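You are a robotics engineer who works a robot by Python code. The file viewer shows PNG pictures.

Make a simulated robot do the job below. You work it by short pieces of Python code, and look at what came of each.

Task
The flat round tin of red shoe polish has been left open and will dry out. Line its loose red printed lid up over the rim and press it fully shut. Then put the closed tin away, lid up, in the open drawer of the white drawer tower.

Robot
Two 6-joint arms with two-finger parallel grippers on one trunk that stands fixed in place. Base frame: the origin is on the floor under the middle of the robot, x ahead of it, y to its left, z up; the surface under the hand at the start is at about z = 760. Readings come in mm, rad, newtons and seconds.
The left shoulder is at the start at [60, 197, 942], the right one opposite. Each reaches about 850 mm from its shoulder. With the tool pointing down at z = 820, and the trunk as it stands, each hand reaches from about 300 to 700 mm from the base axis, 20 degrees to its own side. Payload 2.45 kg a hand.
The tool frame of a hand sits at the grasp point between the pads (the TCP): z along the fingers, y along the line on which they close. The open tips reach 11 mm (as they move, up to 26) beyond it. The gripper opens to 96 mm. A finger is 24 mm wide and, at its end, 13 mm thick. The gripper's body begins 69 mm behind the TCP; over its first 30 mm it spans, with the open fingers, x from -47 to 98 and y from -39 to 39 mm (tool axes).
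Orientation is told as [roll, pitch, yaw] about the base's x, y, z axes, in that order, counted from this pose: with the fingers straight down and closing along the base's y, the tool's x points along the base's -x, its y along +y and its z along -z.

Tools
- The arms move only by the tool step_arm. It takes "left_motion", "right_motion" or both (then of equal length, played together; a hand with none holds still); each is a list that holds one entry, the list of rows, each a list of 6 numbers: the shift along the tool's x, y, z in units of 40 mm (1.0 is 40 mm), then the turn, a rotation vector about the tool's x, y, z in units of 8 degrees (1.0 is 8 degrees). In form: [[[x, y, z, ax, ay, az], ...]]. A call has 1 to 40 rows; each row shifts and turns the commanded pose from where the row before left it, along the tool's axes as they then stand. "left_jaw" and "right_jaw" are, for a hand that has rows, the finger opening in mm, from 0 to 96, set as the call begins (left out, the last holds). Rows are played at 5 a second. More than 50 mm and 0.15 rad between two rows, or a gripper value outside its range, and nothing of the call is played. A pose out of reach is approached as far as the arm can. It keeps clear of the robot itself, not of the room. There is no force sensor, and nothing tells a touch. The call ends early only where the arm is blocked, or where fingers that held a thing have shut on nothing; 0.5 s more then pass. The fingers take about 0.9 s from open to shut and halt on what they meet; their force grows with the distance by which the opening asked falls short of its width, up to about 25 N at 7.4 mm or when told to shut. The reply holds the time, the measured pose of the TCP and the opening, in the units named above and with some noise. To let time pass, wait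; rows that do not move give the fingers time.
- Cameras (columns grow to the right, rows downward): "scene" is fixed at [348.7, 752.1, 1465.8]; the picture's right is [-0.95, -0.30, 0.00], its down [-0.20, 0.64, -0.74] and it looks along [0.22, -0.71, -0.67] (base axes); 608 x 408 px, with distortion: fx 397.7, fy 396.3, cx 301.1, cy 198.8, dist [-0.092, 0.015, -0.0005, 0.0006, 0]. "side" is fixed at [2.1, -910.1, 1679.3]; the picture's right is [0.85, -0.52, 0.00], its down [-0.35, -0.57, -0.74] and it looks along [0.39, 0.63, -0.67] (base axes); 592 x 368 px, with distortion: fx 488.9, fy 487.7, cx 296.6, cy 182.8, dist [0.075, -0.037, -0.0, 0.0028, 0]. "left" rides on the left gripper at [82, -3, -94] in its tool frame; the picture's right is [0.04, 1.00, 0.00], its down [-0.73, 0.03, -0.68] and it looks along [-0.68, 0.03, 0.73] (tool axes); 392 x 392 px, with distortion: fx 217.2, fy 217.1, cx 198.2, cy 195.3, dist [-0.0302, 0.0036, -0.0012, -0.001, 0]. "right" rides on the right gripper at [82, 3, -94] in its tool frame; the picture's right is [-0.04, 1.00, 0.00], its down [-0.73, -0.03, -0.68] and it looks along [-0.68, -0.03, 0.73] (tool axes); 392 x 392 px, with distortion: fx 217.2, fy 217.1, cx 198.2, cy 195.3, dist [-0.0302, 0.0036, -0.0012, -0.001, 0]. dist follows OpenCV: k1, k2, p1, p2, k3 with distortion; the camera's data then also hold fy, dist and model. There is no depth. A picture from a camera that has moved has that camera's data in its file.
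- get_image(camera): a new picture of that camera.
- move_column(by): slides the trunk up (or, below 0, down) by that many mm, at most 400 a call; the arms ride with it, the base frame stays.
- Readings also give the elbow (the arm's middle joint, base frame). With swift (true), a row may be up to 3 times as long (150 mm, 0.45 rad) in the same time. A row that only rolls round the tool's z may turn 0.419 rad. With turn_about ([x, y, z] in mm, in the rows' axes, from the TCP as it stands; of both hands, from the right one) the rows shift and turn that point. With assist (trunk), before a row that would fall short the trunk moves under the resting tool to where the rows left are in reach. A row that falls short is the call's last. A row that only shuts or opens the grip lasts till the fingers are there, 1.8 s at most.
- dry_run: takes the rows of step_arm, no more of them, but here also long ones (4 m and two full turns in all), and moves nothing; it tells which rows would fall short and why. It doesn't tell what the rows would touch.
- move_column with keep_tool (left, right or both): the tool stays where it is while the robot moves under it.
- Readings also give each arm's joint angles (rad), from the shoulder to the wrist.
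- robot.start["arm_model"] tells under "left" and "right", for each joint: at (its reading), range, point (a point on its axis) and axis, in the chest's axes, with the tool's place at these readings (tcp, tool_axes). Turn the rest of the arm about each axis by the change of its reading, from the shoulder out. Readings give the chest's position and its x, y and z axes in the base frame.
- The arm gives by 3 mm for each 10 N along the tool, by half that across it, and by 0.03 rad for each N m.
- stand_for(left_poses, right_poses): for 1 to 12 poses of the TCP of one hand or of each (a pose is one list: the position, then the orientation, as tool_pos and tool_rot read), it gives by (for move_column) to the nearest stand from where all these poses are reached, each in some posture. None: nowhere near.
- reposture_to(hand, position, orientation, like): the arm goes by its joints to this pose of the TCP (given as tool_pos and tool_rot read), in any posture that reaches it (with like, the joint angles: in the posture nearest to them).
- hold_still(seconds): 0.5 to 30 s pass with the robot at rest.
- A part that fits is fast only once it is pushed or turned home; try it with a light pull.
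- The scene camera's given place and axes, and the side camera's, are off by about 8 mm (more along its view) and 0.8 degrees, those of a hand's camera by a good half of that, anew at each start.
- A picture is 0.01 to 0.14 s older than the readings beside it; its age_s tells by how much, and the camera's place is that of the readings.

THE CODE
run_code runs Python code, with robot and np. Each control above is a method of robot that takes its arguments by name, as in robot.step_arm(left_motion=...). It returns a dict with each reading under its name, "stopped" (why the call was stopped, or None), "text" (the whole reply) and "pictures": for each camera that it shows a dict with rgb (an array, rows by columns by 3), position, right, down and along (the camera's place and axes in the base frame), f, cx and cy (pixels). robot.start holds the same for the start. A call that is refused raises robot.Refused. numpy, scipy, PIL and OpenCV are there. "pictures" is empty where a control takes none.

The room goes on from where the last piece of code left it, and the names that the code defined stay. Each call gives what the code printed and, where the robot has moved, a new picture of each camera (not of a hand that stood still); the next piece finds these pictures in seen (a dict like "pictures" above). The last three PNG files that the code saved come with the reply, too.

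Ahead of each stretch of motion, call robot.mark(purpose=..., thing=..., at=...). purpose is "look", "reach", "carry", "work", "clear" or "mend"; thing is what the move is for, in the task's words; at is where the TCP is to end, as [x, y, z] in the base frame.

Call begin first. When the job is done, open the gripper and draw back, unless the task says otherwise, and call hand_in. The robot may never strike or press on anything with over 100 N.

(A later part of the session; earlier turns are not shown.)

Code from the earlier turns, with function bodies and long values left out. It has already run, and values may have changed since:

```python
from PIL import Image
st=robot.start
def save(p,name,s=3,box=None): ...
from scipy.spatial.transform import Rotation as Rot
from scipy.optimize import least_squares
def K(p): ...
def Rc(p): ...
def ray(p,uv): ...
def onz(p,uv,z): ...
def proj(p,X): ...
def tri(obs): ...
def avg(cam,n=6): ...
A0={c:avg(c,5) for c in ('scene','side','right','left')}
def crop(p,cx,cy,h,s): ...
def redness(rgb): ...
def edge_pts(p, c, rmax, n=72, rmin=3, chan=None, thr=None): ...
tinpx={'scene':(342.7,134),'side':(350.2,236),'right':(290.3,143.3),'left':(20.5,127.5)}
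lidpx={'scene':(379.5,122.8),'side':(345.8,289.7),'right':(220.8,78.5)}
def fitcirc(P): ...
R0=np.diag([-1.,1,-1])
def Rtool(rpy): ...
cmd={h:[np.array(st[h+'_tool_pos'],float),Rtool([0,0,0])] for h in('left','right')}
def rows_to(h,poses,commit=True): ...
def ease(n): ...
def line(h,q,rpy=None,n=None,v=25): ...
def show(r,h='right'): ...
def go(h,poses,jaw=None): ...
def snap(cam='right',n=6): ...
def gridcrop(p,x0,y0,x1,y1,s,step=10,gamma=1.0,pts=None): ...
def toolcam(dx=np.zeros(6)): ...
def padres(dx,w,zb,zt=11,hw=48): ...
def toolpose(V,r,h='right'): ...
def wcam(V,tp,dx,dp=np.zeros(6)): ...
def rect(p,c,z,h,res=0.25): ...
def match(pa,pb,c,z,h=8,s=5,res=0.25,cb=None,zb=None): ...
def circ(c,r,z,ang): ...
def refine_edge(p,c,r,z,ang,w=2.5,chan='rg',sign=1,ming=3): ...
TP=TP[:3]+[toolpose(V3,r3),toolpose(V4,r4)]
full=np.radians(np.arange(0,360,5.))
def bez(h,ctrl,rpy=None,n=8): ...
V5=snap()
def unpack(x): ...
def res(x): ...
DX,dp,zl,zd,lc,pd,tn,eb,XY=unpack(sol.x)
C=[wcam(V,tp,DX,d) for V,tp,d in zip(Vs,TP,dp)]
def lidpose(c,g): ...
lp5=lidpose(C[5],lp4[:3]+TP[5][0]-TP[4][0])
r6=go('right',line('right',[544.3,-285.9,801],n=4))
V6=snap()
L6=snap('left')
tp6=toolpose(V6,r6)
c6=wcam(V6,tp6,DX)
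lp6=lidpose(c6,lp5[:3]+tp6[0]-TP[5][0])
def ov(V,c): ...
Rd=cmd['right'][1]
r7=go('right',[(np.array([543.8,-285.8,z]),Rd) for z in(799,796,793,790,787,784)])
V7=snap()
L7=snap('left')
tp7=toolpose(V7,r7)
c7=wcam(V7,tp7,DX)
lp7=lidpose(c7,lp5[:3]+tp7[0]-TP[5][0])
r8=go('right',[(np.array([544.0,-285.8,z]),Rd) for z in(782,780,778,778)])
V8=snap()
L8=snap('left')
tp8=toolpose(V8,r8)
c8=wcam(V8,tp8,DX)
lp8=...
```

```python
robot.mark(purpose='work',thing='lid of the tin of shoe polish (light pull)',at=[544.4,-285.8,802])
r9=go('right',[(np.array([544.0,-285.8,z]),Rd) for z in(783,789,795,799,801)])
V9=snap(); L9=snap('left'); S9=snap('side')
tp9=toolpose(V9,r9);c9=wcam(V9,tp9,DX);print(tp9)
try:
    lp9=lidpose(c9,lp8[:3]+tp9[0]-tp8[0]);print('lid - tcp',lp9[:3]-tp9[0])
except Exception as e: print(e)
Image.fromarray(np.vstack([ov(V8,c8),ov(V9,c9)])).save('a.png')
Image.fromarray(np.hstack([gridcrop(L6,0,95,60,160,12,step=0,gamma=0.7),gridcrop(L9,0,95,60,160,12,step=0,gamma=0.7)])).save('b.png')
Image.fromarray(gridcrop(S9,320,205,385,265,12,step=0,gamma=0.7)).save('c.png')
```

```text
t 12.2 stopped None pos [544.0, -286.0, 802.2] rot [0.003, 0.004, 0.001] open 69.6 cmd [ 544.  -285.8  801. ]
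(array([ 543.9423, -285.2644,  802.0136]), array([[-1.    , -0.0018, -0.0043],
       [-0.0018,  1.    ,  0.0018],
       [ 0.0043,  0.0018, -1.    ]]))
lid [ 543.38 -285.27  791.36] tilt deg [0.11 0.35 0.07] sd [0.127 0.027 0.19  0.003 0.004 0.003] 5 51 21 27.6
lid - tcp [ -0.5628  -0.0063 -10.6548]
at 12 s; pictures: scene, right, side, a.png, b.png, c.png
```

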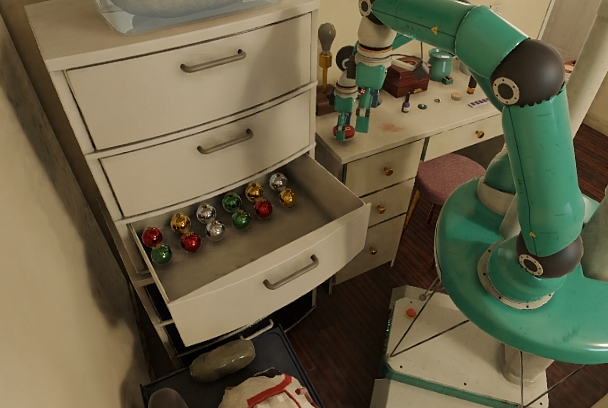

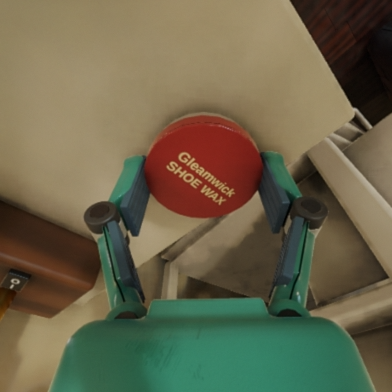

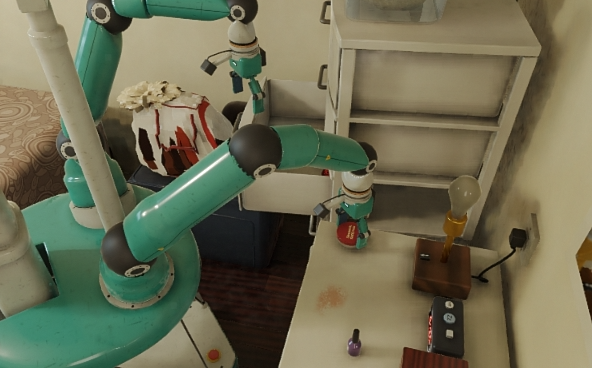

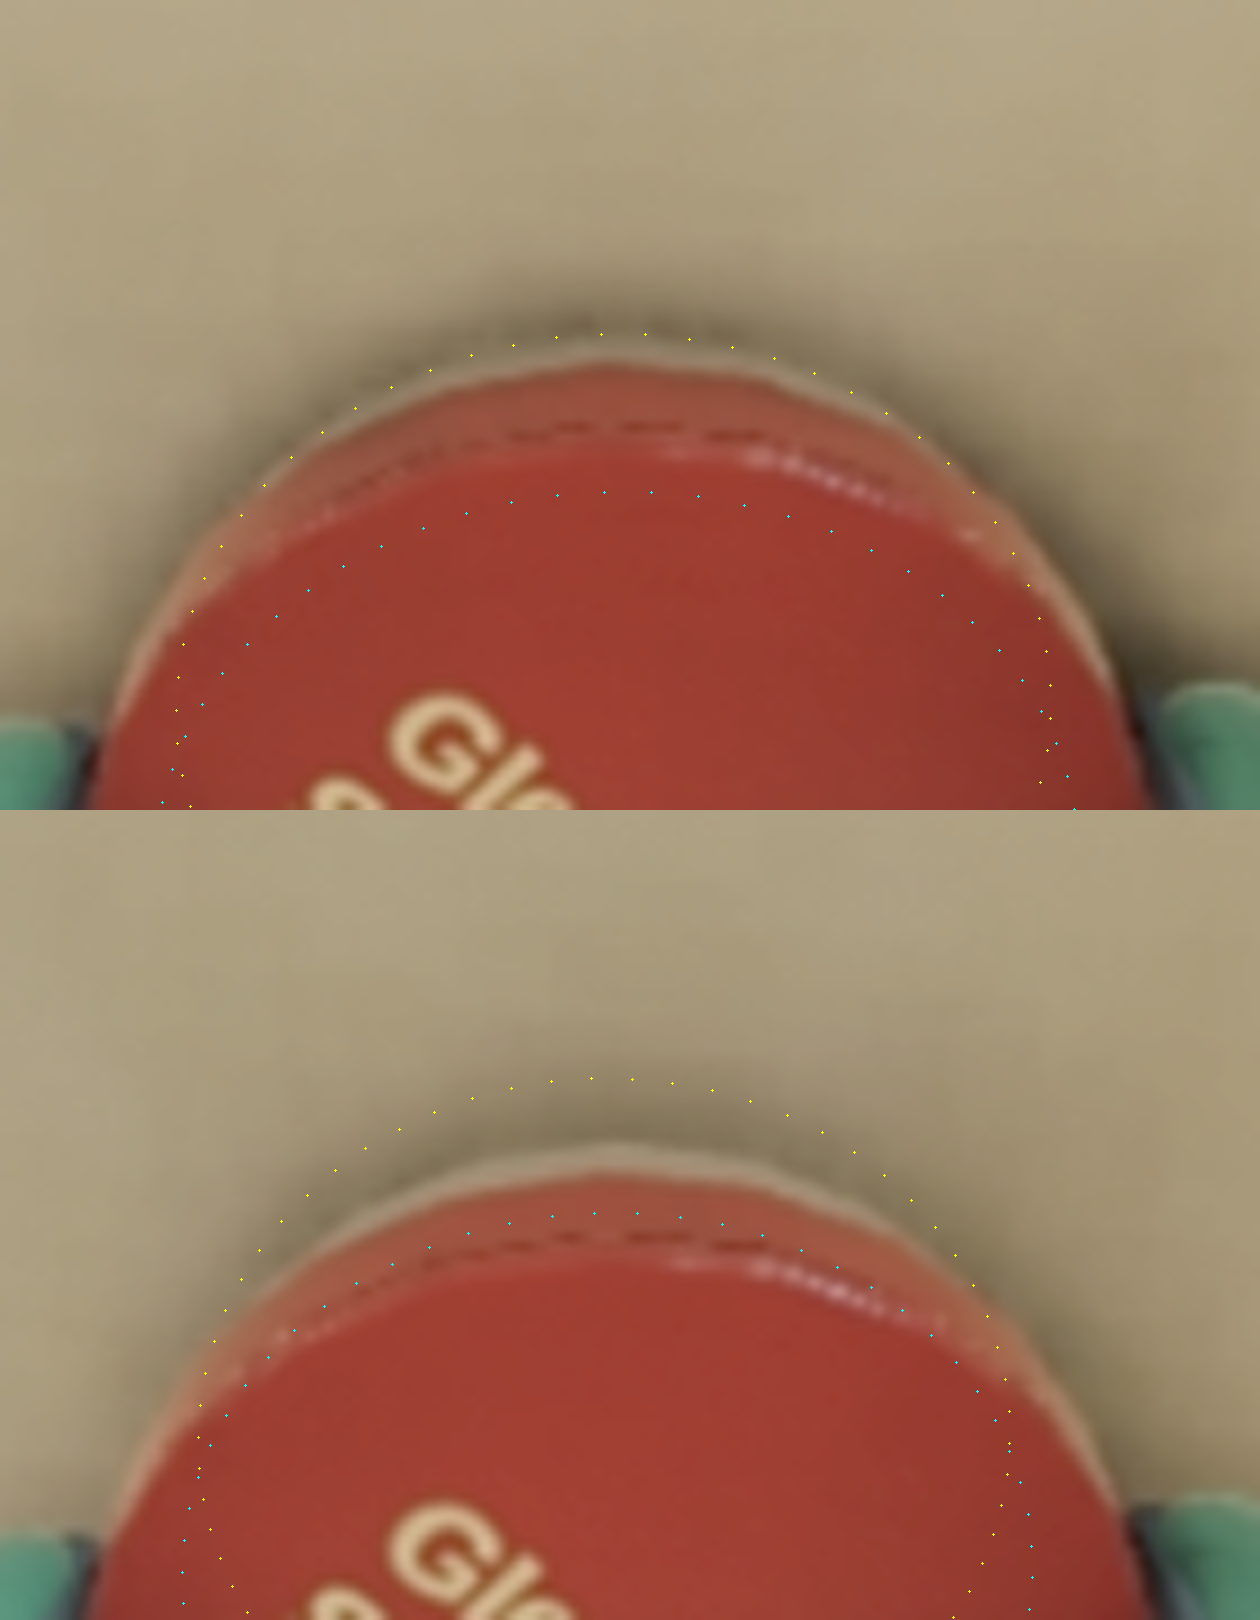

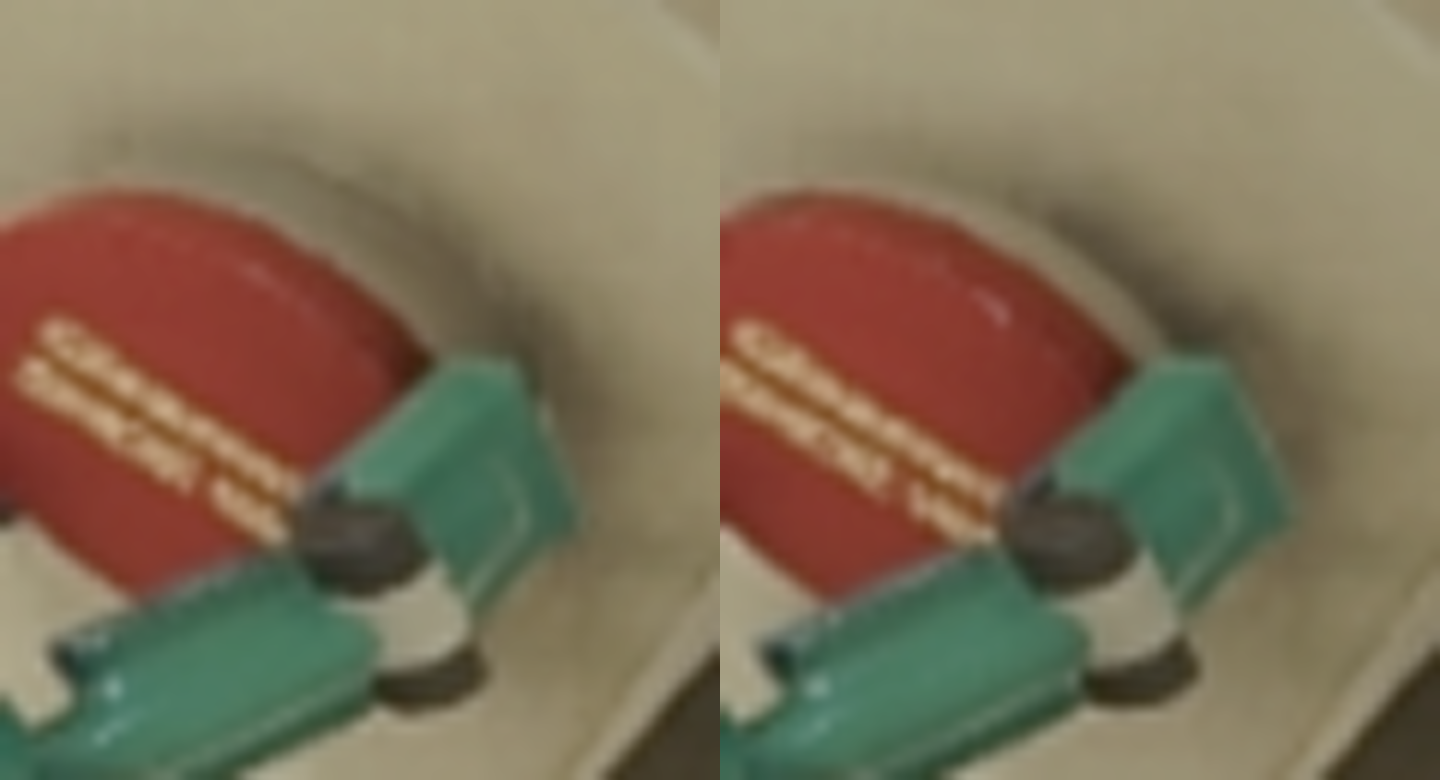

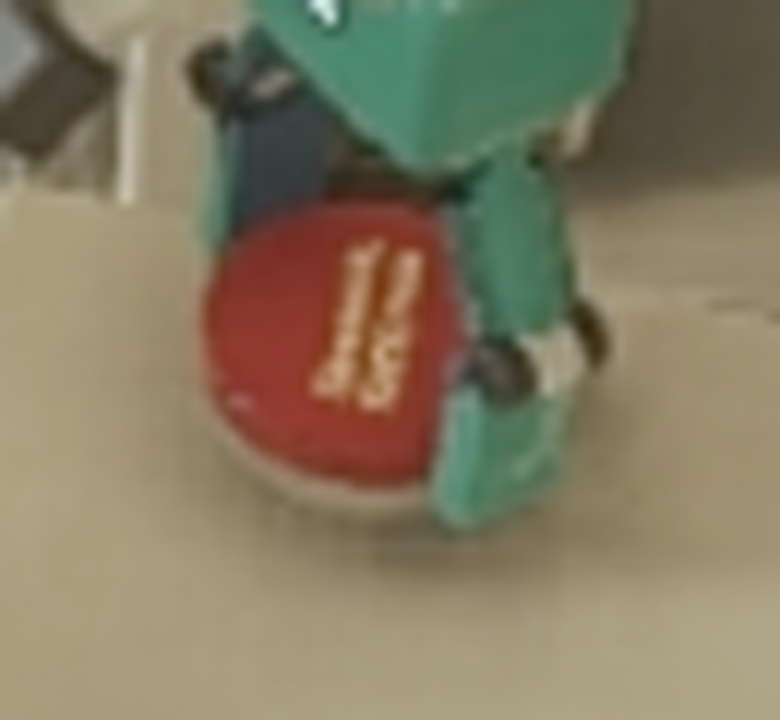

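```python
# refine fixed + left cameras with known points
obs={k:{c:np.array(uv)-0.33 for c,uv in v.items()} for k,v in {
'fr':{'scene':(915/2.5,510/2.5),'left':(640/3,112/3),'side':(603/2.5,424/2.5)},
'fl':{'scene':(424/2.5,756/2.5),'left':(1108/3,652/3),'side':(670/2.5,198/2.5)},
'gold1':{'scene':(718/2.5,494/2.5),'left':(496/3,461/3)},
'silver1':{'scene':(696/2.5,454/2.5),'left':(431/3,512/3)},
'red1':{'scene':(658/2.5,522/2.5),'left':(575/3,514/3)},
'green1':{'scene':(602/2.5,548/2.5),'left':(638/3,555/3)},
'silver2':{'scene':(538/2.5,577/2.5),'left':(695/3,596/3)},
'red2':{'scene':(477/2.5,605/2.5),'left':(746/3,628/3)},
'green2':{'scene':(404/2.5,635/2.5),'left':(790/3,663/3)},
'tower':{'scene':(797/2.5,22/2.5),'side':(851/2.5,120/2.5)},
'rail1':{'scene':(793/2.5,205/2.5),'left':(157/3,822/3)},
'h2r':{'scene':(622/2.5,326/2.5),'left':(645/3,838/3)},
'h2bar':{'scene':(622/2.5,343/2.5),'left':(675/3,829/3)},
'bulb':{'scene':(818/2.5,80/2.5),'side':(1161/2.5,475/2.5)}}.items()}
known=[(tn[:3],{c:tinpx[c] for c in('scene','side','left')}),(np.r_[lc[:2],zl],{c:lidpx[c] for c in('scene','side')})]
names=['scene','side','left']
def adj(p,d):
    q=dict(p);R=Rot.from_rotvec(d[3:]).as_matrix();q['position']=p['position']+d[:3]
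    for k in('right','down','along'):q[k]=R@p[k]
    return q
def f(x):
    D=x[:18].reshape(3,6);X=x[18:].reshape(-1,3);cs={n:adj(A0[n],d) for n,d in zip(names,D)}
    o=[(D[:,:3]/np.array([[6],[6],[3]])).ravel(),(D[:,3:]/np.array([[.009],[.009],[.005]])).ravel()]
    for P,v in list(zip(X,obs.values()))+known:
        for c,uv in v.items():o.append((proj(cs[c],P)[0]-uv)/0.6)
    return np.concatenate(o)
s=least_squares(f,np.r_[np.zeros(18),np.ravel([tri([(A0[c],uv) for c,uv in v.items()])[0] for v in obs.values()])],x_scale='jac',loss='cauchy')
D=s.x[:18].reshape(3,6);print(D);CS={n:adj(A0[n],d) for n,d in zip(names,D)}
nn=np.array([.785,-.62]);nn/=np.linalg.norm(nn);tt=np.array([-nn[1],nn[0]])
def NT(P):P=np.atleast_2d(P);return np.c_[P[:,:2]@nn,P[:,:2]@tt,P[:,2]].round(1)
def W(n,t,z):return np.r_[n*nn+t*tt,z]
for k,P in zip(obs,s.x[18:].reshape(-1,3)):print(k,P.round(1),NT(P))
print('right wall top',NT(onz(CS['scene'],np.array([(770,385),(840,448),(912,510)])/2.5,810)),NT(onz(CS['left'],np.array([(358,500),(500,290),(628,118)])/3,810)))
print('floor edge',NT(onz(CS['left'],np.array([(650,176),(520,335),(420,465),(800,305)])/3,665)))
path=bez('right',[W(420,105,890),W(380,190,895),W(390,435,885)],rpy=[0,0,np.radians(50)],n=17)
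lpath=line('left',[350,255,1043],n=10);lpath+= [lpath[-1]]*7
for p,R in path: print(NT(p),round(np.hypot(p[:2]@nn-544,p[:2]@tt-258)))
down=[(W(390,435,z),path[-1][1]) for z in np.linspace(860,690,8)]
d=robot.dry_run(right_motion=[rows_to('right',path+down,False)],left_motion=[rows_to('left',lpath+[lpath[-1]]*8,False)]);print(d['text'])
pp=np.array([p for p,R in path+down]);tg=circ(W(390,435,0),35,665,full)
Image.fromarray(gridcrop(CS['scene'],100,80,420,330,4,step=0,pts=[(proj(CS['scene'],pp),(0,0,255)),(proj(CS['scene'],tg),(0,255,255))])).save('a.png')
Image.fromarray(gridcrop(CS['left'],0,0,392,300,3,step=0,pts=[(proj(CS['left'],pp),(0,0,255)),(proj(CS['left'],tg),(0,255,255))])).save('b.png')
```

```text
[[-0.  0. -0.  0.  0. -0.]
 [ 0.  0.  0.  0. -0.  0.]
 [ 0.  0.  0.  0. -0.  0.]]
fr [402.   38.  816.4] [[291.9 279.  816.4]]
fl [708.6 426.9 814.4] [[291.5 774.2 814.4]]
gold1 [641.5 -45.4 699.8] [[531.5 362.  699.8]]
silver1 [ 690.4 -100.6  701.4] [[604.2 348.9 701.4]]
red1 [691.7  17.5 698.2] [[532.  442.5 698.2]]
green1 [734.2  75.6 697.4] [[529.3 514.4 697.4]]
silver2 [783.8 134.3 695.4] [[531.8 591.2 695.4]]
red2 [825.4 191.1 696.3] [[529.2 661.6 696.3]]
green2 [878.4 249.2 694.6] [[534.9 740.  694.6]]
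tower [ 586.3 -125.1 1200.5] [[ 537.6  265.2 1200.5]]
rail1 [ 588.7 -133.9 1025.5] [[ 545.   259.8 1025.5]]
h2r [693.7  61.7 979.3] [[506.1 478.3 979.3]]
h2bar [686.3  77.2 974.7] [[490.7 486.  974.7]]
bulb [ 648.6 -476.8 1028.5] [[ 804.5   27.8 1028.5]]
right wall top [[556.8 275.6 810. ]
 [423.1 279.6 810. ]
 [308.  280.2 810. ]] [[535.6 277.7 810. ]
 [377.6 272.5 810. ]
 [286.3 272.8 810. ]]
floor edge [[308.8 319.6 665. ]
 [443.7 317.7 665. ]
 [588.1 319.  665. ]
 [296.7 455.2 665. ]]
[[593.9 112.5 805.9]] 154
[[578.6 112.4 813.2]] 150
[[558.5 113.  822.7]] 146
[[534.  115.4 834.1]] 143
[[505.9 120.9 846.8]] 142
[[475.7 132.2 859.9]] 143
[[446.6 152.  871.8]] 144
[[422.9 181.4 880.6]] 143
[[406.9 216.9 885.7]] 143
[[397.3 254.5 888. ]] 147
[[392.1 291.4 888.7]] 156
[[389.6 326.1 888.4]] 169
[[388.7 357.4 887.7]] 184
[[388.7 384.5 886.9]] 200
[[389.1 406.8 886.1]] 215
[[389.6 423.7 885.5]] 227
[[390. 435. 885.]] 235
right hand would fall short: row 17 (row 17: the arm would meet the robot's body; short by 12.0 mm and 0.017 rad; no clear posture reaches the last pose from here; it does with the tool turned by [0.524, 0.052, 0.0] rad about the base axes; with assist the robot looks for a place from which the rows are in reach)
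at 12 s; pictures: scene, side, a.png, b.png
```

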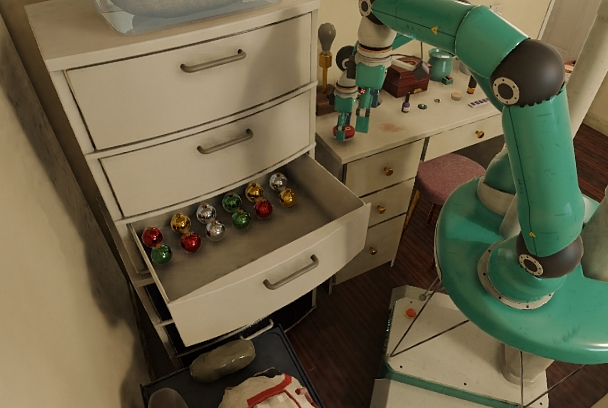

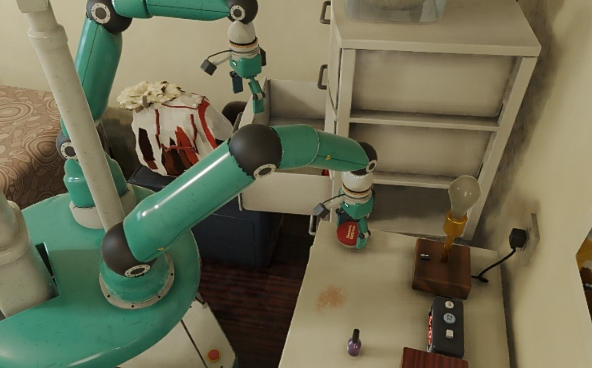

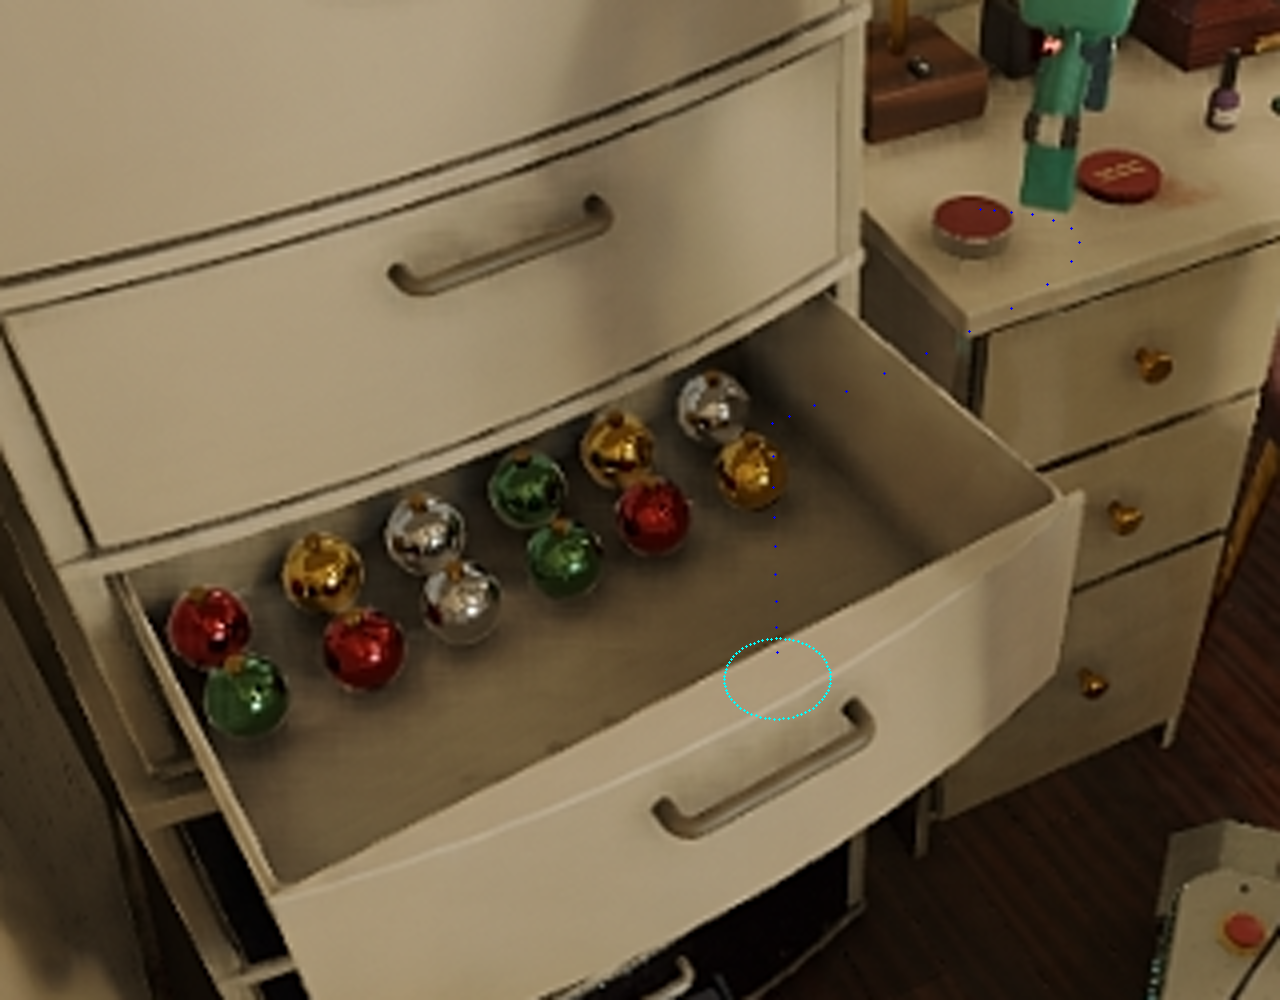

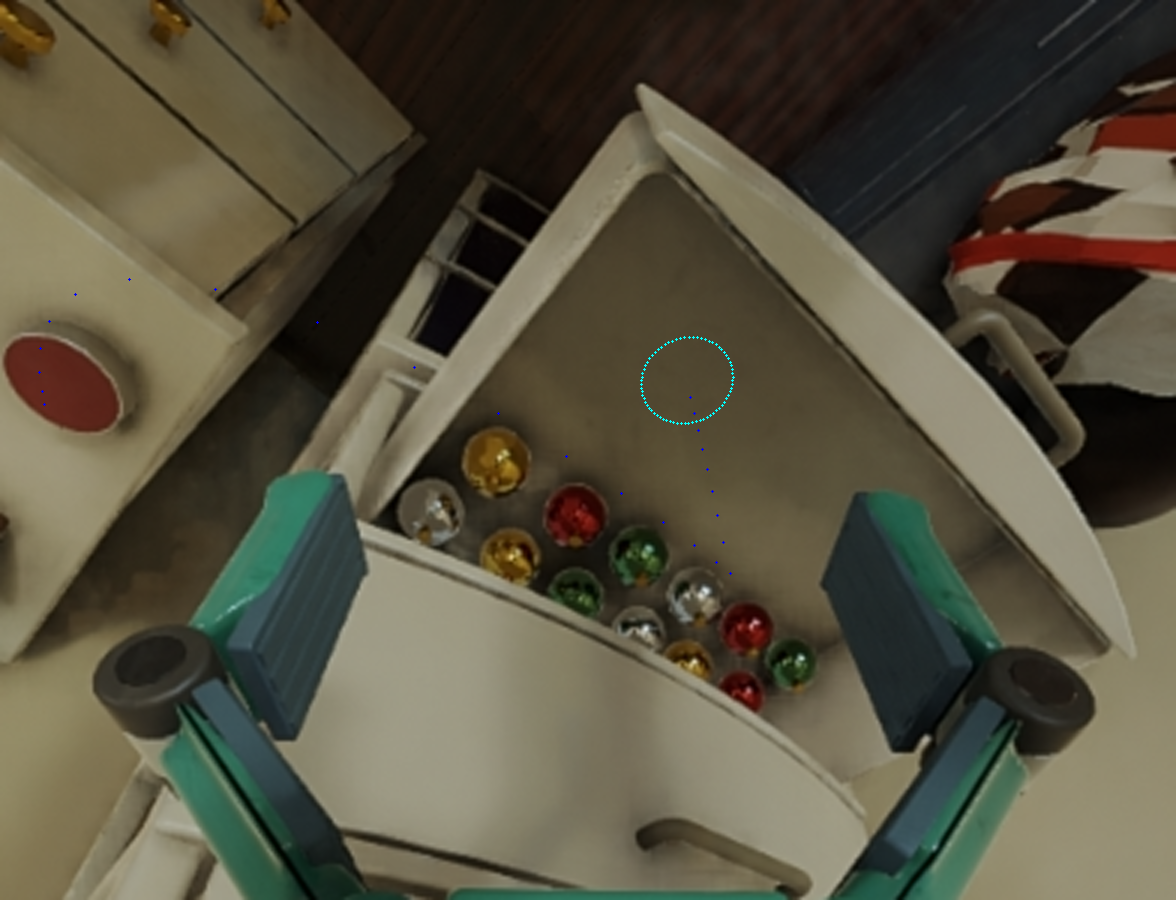

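```python
del obs['fr']['left']
s=least_squares(f,np.r_[np.zeros(18),np.ravel([tri([(A0[c],uv) for c,uv in v.items()])[0] for v in obs.values()])],x_scale='jac')
s=least_squares(f,s.x,x_scale='jac',loss='soft_l1')
D=s.x[:18].reshape(3,6);print(D,s.cost);CS={n:adj(A0[n],d) for n,d in zip(names,D)}
for k,P in zip(obs,s.x[18:].reshape(-1,3)):print(k,P.round(1),NT(P))
for n_,t_ in((390,435),(390,410),(410,425),(410,410),(400,390),(420,380)):
  for yaw in(50,):
    path=bez('right',[W(420,105,890),W(385,190,895),W(n_,t_,880)],rpy=[0,0,np.radians(yaw)],n=17)
    down=[(W(n_,t_,z),path[-1][1]) for z in np.linspace(860,680,10)]
    d=robot.dry_run(right_motion=[rows_to('right',path+down,False)],left_motion=[rows_to('left',lpath+[lpath[-1]]*10,False)]);print(n_,t_,yaw,d['text'])
    print('   ',robot.stand_for(right_poses=[[*map(float,W(n_,t_,z)),0,0,float(np.radians(yaw))] for z in(880,780,685)])['text'])
```

```text
[[-0.0368  2.5302  2.2942  0.0103  0.009   0.0058]
 [ 1.8938  3.156  -1.9924  0.0013 -0.0034 -0.0034]
 [ 4.0732  1.8367 -1.8249  0.0007 -0.004   0.0035]] 7.340511551438835
fr [411.8  44.3 811.4] [[295.7 290.  811.4]]
fl [715.  434.6 809.7] [[291.8 784.2 809.7]]
gold1 [645.2 -44.3 686.3] [[533.8 365.1 686.3]]
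silver1 [ 694.6 -101.5  689.7] [[608.  350.8 689.7]]
red1 [695.   20.  685.7] [[533.  446.5 685.7]]
green1 [738.2  77.8 685.8] [[531.1 518.6 685.8]]
silver2 [787.4 137.4 684.1] [[532.7 595.9 684.1]]
red2 [829.  195.1 685.3] [[529.7 666.9 685.3]]
green2 [881.8 253.9 683.7] [[534.6 745.8 683.7]]
tower [ 592.9 -128.7 1195.4] [[ 545.   266.5 1195.4]]
rail1 [ 590.9 -128.2 1021.5] [[ 543.2  265.6 1021.5]]
h2r [694.2  64.1 973.3] [[505.  480.6 973.3]]
h2bar [688.2  80.3 969.8] [[490.3 489.5 969.8]]
bulb [ 658.9 -472.3 1021.8] [[ 809.8   37.8 1021.8]]
390 435 50 right hand would fall short: row 17 (row 17: the arm would meet the robot's body; short by 11.0 mm and 0.017 rad; no clear posture reaches the last pose from here; it does with the tool turned by [0.524, 0.052, 0.0] rad about the base axes; with assist the robot looks for a place from which the rows are in reach)
    by: None
390 410 50 every row is in reach
    by: None
410 425 50 every row is in reach
    by: None
410 410 50 every row is in reach
    by: None
400 390 50 every row is in reach
    by: None
420 380 50 every row is in reach
    by: None
at 12 s; pictures: scene, side
```

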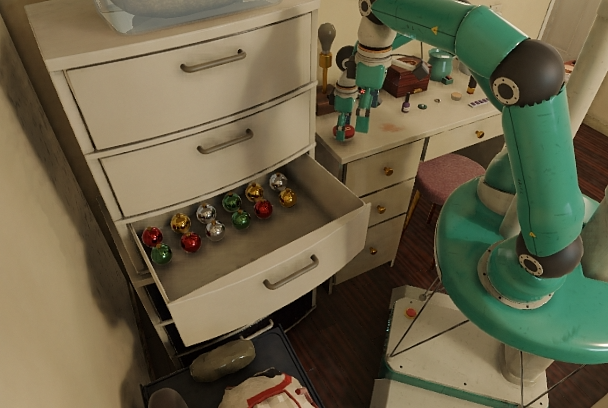

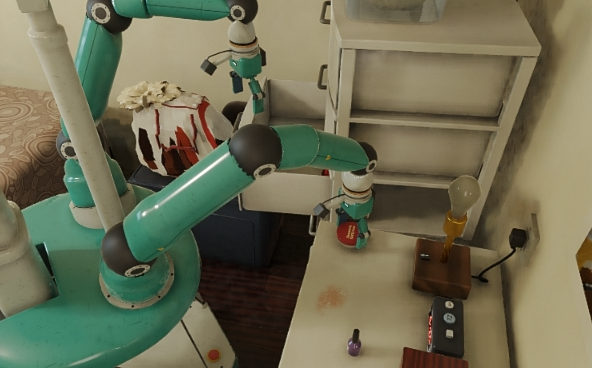

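```python
def fk(h,q):
    m=st['arm_model'][h];P=np.array(m['point']+[m['tcp']],float);A=np.array(m['axis'],float);T=np.array(m['tool_axes'],float)
    for i in range(7):
        if np.linalg.norm(A[i])==0: continue
        R=Rot.from_rotvec(A[i]*(q[i]-m['at'][i])).as_matrix()
        P[i+1:]=(P[i+1:]-P[i])@R.T+P[i];A[i+1:]=A[i+1:]@R.T;T=T@R.T
    return P+[0,0,940],T.T
def ik(h,p,R,q0):
    def g(q):
        P,T=fk(h,q);return np.r_[P[-1]-p,200*Rot.from_matrix(T@R.T).as_rotvec(),q[2]]
    return least_squares(g,q0).x
for lp_ in([350,255,1043],[320,320,1043],[280,380,1043]):
  lpath=line('left',lp_,n=12)
  for n_,t_ in((390,435),(400,440),(405,450),(410,440)):
    path=bez('right',[W(420,105,890),W(385,190,895),W(n_,t_,875)],rpy=[0,0,np.radians(50)],n=17)
    down=[(W(n_,t_,z),path[-1][1]) for z in np.linspace(860,680,10)]
    d=robot.dry_run(right_motion=[rows_to('right',path+down,False)],left_motion=[rows_to('left',lpath+[lpath[-1]]*15,False)]);print(lp_,n_,t_,d['text'][:130])
for z in(875,690):
    q=ik('right',W(405,440,z),path[-1][1],np.array(r9['right_joint angles']));print(q);print(fk('right',q)[0].round(0),NT(fk('right',q)[0]))
q=ik('left',np.array([320,320,1043.]),R0,np.array(r9['left_joint angles']));print(q,fk('left',q)[0].round(0))
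```

```text
[350, 255, 1043] 390 435 right hand would fall short: row 17 (row 17: the arm would meet the robot's body; short by 12.0 mm and 0.017 rad; no clear posture
[350, 255, 1043] 400 440 right hand would fall short: row 16, 17 (row 16: the arm would meet the robot's body; short by 3.0 mm and 0.0 rad; another posture
[350, 255, 1043] 405 450 right hand would fall short: row 16, 17 (row 16: the arm would meet the robot's body; short by 12.0 mm and 0.017 rad; no clear pos
[350, 255, 1043] 410 440 right hand would fall short: row 17 (row 17: the arm is stretched; short by 12.0 mm and 0.017 rad; another posture of the arm reac
[320, 320, 1043] 390 435 right hand would fall short: row 17 (row 17: the arm would meet the robot's body; short by 12.0 mm and 0.017 rad; no clear posture
[320, 320, 1043] 400 440 right hand would fall short: row 16, 17 (row 16: the arm would meet the robot's body; short by 3.0 mm and 0.0 rad; another posture
[320, 320, 1043] 405 450 right hand would fall short: row 16, 17 (row 16: the arm would meet the robot's body; short by 12.0 mm and 0.017 rad; no clear pos
[320, 320, 1043] 410 440 right hand would fall short: row 17 (row 17: the arm is stretched; short by 12.0 mm and 0.017 rad; another posture of the arm reac
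[280, 380, 1043] 390 435 right hand would fall short: row 17 (row 17: the arm would meet the robot's body; short by 12.0 mm and 0.017 rad; no clear posture
[280, 380, 1043] 400 440 right hand would fall short: row 16, 17 (row 16: the arm would meet the robot's body; short by 3.0 mm and 0.0 rad; another posture
[280, 380, 1043] 405 450 right hand would fall short: row 16, 17 (row 16: the arm would meet the robot's body; short by 12.0 mm and 0.017 rad; no clear pos
[280, 380, 1043] 410 440 right hand would fall short: row 17 (row 17: the arm is stretched; short by 12.0 mm and 0.017 rad; another posture of the arm reac
[-0.5518  1.3921  0.      0.2294 -0.2988  1.7005 -0.3331]
[[  60. -143.  793.]
 [  60. -197.  942.]
 [ 144. -155.  976.]
 [ 345.  -40. 1025.]
 [ 425.   -5. 1071.]
 [ 589.   94. 1096.]
 [ 590.   94. 1026.]
 [ 590.   94.  875.]] [[ 135.3  -75.2  793. ]
 [ 169.  -117.8  941.5]
 [ 208.6  -32.2  976.1]
 [ 296.1  182.5 1025.1]
 [ 336.3  259.2 1070.8]
 [ 404.5  438.9 1096.5]
 [ 404.6  439.1 1026.5]
 [ 404.8  439.5  874.9]]
[-0.4606  1.4588 -0.      0.7068 -0.3415  1.1595 -0.2453]
[[  60. -143.  793.]
 [  60. -197.  942.]
 [ 149. -159.  967.]
 [ 361.  -57.  995.]
 [ 447.  -10.  989.]
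 [ 591.   94.  912.]
 [ 591.   94.  842.]
 [ 591.   94.  690.]] [[ 135.3  -75.2  793. ]
 [ 169.  -117.8  941.5]
 [ 215.6  -32.7  967.3]
 [ 319.   178.8  995. ]
 [ 356.7  269.   989.1]
 [ 405.   440.1  911.6]
 [ 405.   440.   841.6]
 [ 405.   440.   690. ]]
[ 0.0176 -0.1843 -0.      1.8445 -0.3515  1.4813  0.0142] [[  60.  143.  793.]
 [  60.  197.  942.]
 [  41.  231. 1034.]
 [  33.  312. 1257.]
 [ 127.  323. 1282.]
 [ 320.  320. 1265.]
 [ 320.  320. 1195.]
 [ 320.  320. 1043.]]
at 12 s; pictures: scene, side
```

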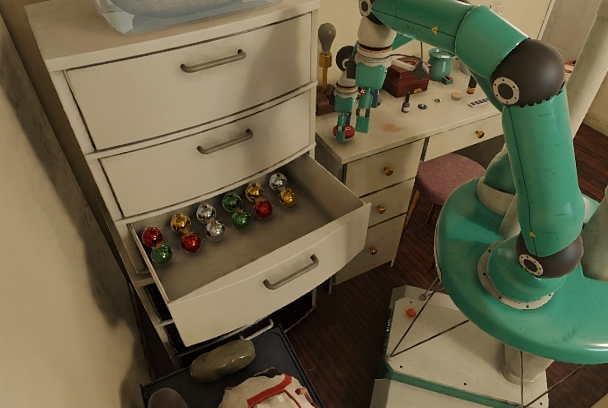

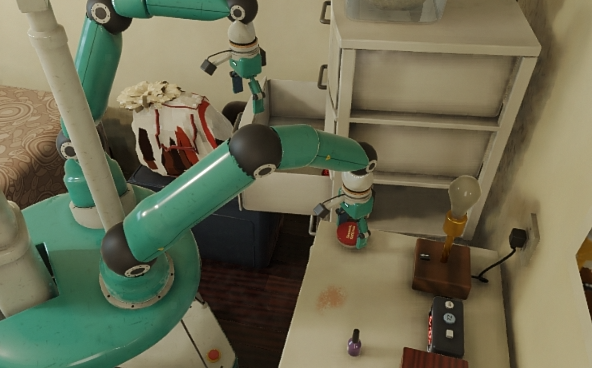

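```python
from scipy.interpolate import CubicSpline
def spl(h,wps,rpy=None,n=12,rotend=1.0):
    p,R=cmd[h];P=np.array([p]+list(wps),float);Q=R if rpy is None else Rtool(rpy);w=Rot.from_matrix(R.T@Q).as_rotvec()
    L=np.r_[0,np.cumsum(np.linalg.norm(np.diff(P,axis=0),axis=1))];cs=CubicSpline(L/L[-1],P,bc_type='natural')
    sm=lambda s:0.5-0.5*np.cos(np.pi*min(1,s/rotend))
    return [(cs(s),R@Rot.from_rotvec(w*sm(s)).as_matrix()) for s in ease(n)]
path=spl('right',[W(520,116,845),W(440,158,876),W(402,240,886),W(395,320,881),W(396,382,856),W(397,423,810),W(397,438,762)],rpy=[0,0,np.radians(51)],n=20,rotend=0.88)
lpath=line('left',[350,235,1043],n=9);lpath+=[lpath[-1]]*11
down=[(W(397,440,z),path[-1][1]) for z in np.linspace(745,675,6)]
d=robot.dry_run(right_motion=[rows_to('right',path+down,False)],left_motion=[rows_to('left',lpath+[lpath[-1]]*6,False)]);print(d['text'])
qr=np.array(r9['right_joint angles']);ql=np.array(r9['left_joint angles'])
def dense(P):return np.vstack([np.linspace(a,b,12) for a,b in zip(P[1:-1],P[2:])])
rr=np.array(rows_to('right',path+down,False))
for (p,R),(pl,Rl),row in zip(path+down,lpath+[lpath[-1]]*6,rr):
    qr=ik('right',p,R,qr);ql=ik('left',pl,Rl,ql);A=dense(fk('right',qr)[0]);B=dense(fk('left',ql)[0]);a=NT(A)
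    print(NT(p)[0],'elbow',qr[3].round(2),'arms',np.linalg.norm(A[:,None]-B[None],axis=2).min().round(),'corner',np.hypot(a[:,0]-544,a[:,1]-262).min().round(),'step',(40*np.linalg.norm(row[:3])).round(),(8*np.linalg.norm(row[3:])).round(1))
print(40*np.linalg.norm(np.array(rows_to('left',lpath,False))[:,:3],axis=1).max())
```

```text
every row is in reach
[594.9 112.4 806.1] elbow 1.56 arms 329.0 corner 158.0 step 10.0 0.1
[581.8 111.9 813.4] elbow 1.61 arms 342.0 corner 155.0 step 15.0 0.3
[564.7 111.7 822.7] elbow 1.68 arms 358.0 corner 152.0 step 19.0 0.8
[543.7 112.6 833.6] elbow 1.75 arms 375.0 corner 149.0 step 24.0 1.5
[519.  116.2 845.4] elbow 1.81 arms 388.0 corner 148.0 step 28.0 2.4
[491.2 124.4 857.4] elbow 1.88 arms 394.0 corner 147.0 step 31.0 3.5
[462.4 139.1 868.3] elbow 1.91 arms 391.0 corner 147.0 step 34.0 4.6
[436.7 161.8 877.1] elbow 1.91 arms 378.0 corner 147.0 step 35.0 5.5
[417.2 192.7 882.7] elbow 1.86 arms 356.0 corner 144.0 step 37.0 6.1
[404.5 229.  885.6] elbow 1.76 arms 325.0 corner 143.0 step 39.0 6.3
[397.8 266.6 886.3] elbow 1.63 arms 301.0 corner 146.0 step 38.0 6.0
[395.3 303.4 883.8] elbow 1.49 arms 284.0 corner 154.0 step 37.0 5.2
[395.  338.2 876.4] elbow 1.33 arms 273.0 corner 163.0 step 36.0 4.1
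[395.7 369.3 863.7] elbow 1.17 arms 267.0 corner 170.0 step 34.0 2.8
[396.3 394.8 846.1] elbow 1.03 arms 261.0 corner 176.0 step 31.0 1.6
[396.8 413.5 825.6] elbow 0.92 arms 256.0 corner 181.0 step 28.0 0.5
[397.  425.3 805.2] elbow 0.84 arms 253.0 corner 184.0 step 24.0 0.0
[397.1 431.8 786.9] elbow 0.8 arms 251.0 corner 186.0 step 19.0 0.0
[397.  435.6 772.3] elbow 0.78 arms 251.0 corner 187.0 step 15.0 0.0
[397. 438. 762.] elbow 0.76 arms 250.0 corner 188.0 step 11.0 0.0
[397. 440. 745.] elbow 0.75 arms 251.0 corner 188.0 step 17.0 0.0
[397. 440. 731.] elbow 0.76 arms 253.0 corner 188.0 step 14.0 0.0
[397. 440. 717.] elbow 0.76 arms 256.0 corner 188.0 step 14.0 0.0
[397. 440. 703.] elbow 0.75 arms 258.0 corner 187.0 step 14.0 0.0
[397. 440. 689.] elbow 0.75 arms 261.0 corner 187.0 step 14.0 0.0
[397. 440. 675.] elbow 0.74 arms 264.0 corner 187.0 step 14.0 0.0
35.21332645797587
at 12 s; pictures: scene, side
```

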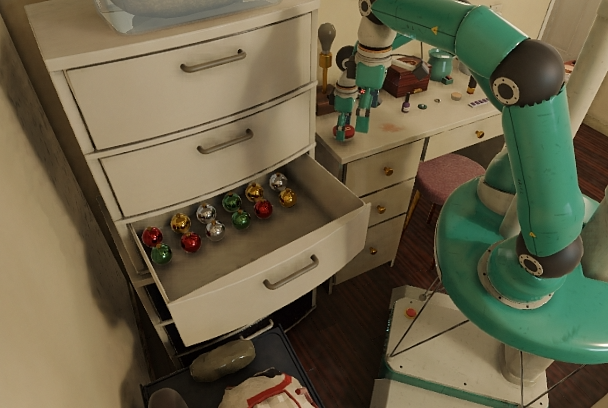

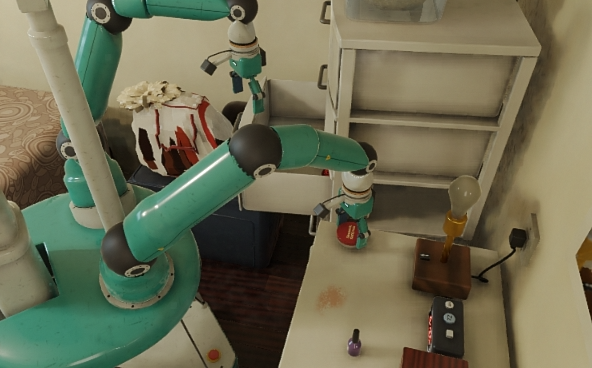

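```python
robot.mark(purpose='carry',thing='closed tin of shoe polish into the open drawer',at=[float(v) for v in W(397,440,689).round(1)])
r10=robot.step_arm(right_motion=[rows_to('right',path)],left_motion=[rows_to('left',lpath)])
show(r10);show(r10,'left');print(r10['text'])
V10=snap();L10=snap('left');N10=snap('scene');S10=snap('side')
tp10=toolpose(V10,r10);c10=wcam(V10,tp10,DX)
Image.fromarray(gridcrop(V10,0,0,392,392,3,step=20,gamma=0.7)).save('a.png')
Image.fromarray(gridcrop(L10,0,0,392,392,3,step=0,gamma=0.7)).save('b.png')
Image.fromarray(gridcrop(N10,120,60,440,330,4,step=0,gamma=0.8)).save('c.png')
```

```text
t 17.3 stopped None pos [583.4, 98.1, 762.6] rot [0.004, 0.0, 0.886] open 69.6 cmd [583.   97.7 762. ]
t 17.3 stopped None pos [349.1, 234.3, 1044.0] rot [-0.001, 0.0, 0.0] open 96.3 cmd [ 350.  235. 1043.]
time: 17.3
left_tool_pos: [349.1, 234.3, 1044.0]
left_tool_rot: [-0.001, 0.0, 0.0]
left_opening: 96.3
left_joint angles: [-0.262, -0.07, 0.0, 1.827, -0.339, 1.484, 0.307]
left_elbow: [69.8, 311.0, 1262.9]
right_tool_pos: [583.4, 98.1, 762.6]
right_tool_rot: [0.004, 0.0, 0.886]
right_opening: 69.6
right_joint angles: [-0.51, 1.316, 0.0, 0.766, -0.318, 1.251, -0.246]
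right_elbow: [349.6, -63.5, 1042.9]
left joints allow a turn about the tool's z of: [3.316, -2.618]
right joints allow a turn about the tool's z of: [3.142, -2.618]
trunk travel left (down, up): [-416.0, 174.0]
chest position: [0.8, 0.3, 939.9]
chest axes: [[1.0, 0.0, -0.0006], [0.0, 1.0, 0.0], [0.0006, 0.0, 1.0]]
at 17 s; pictures: scene, right, left, side, a.png, b.png, c.png
```

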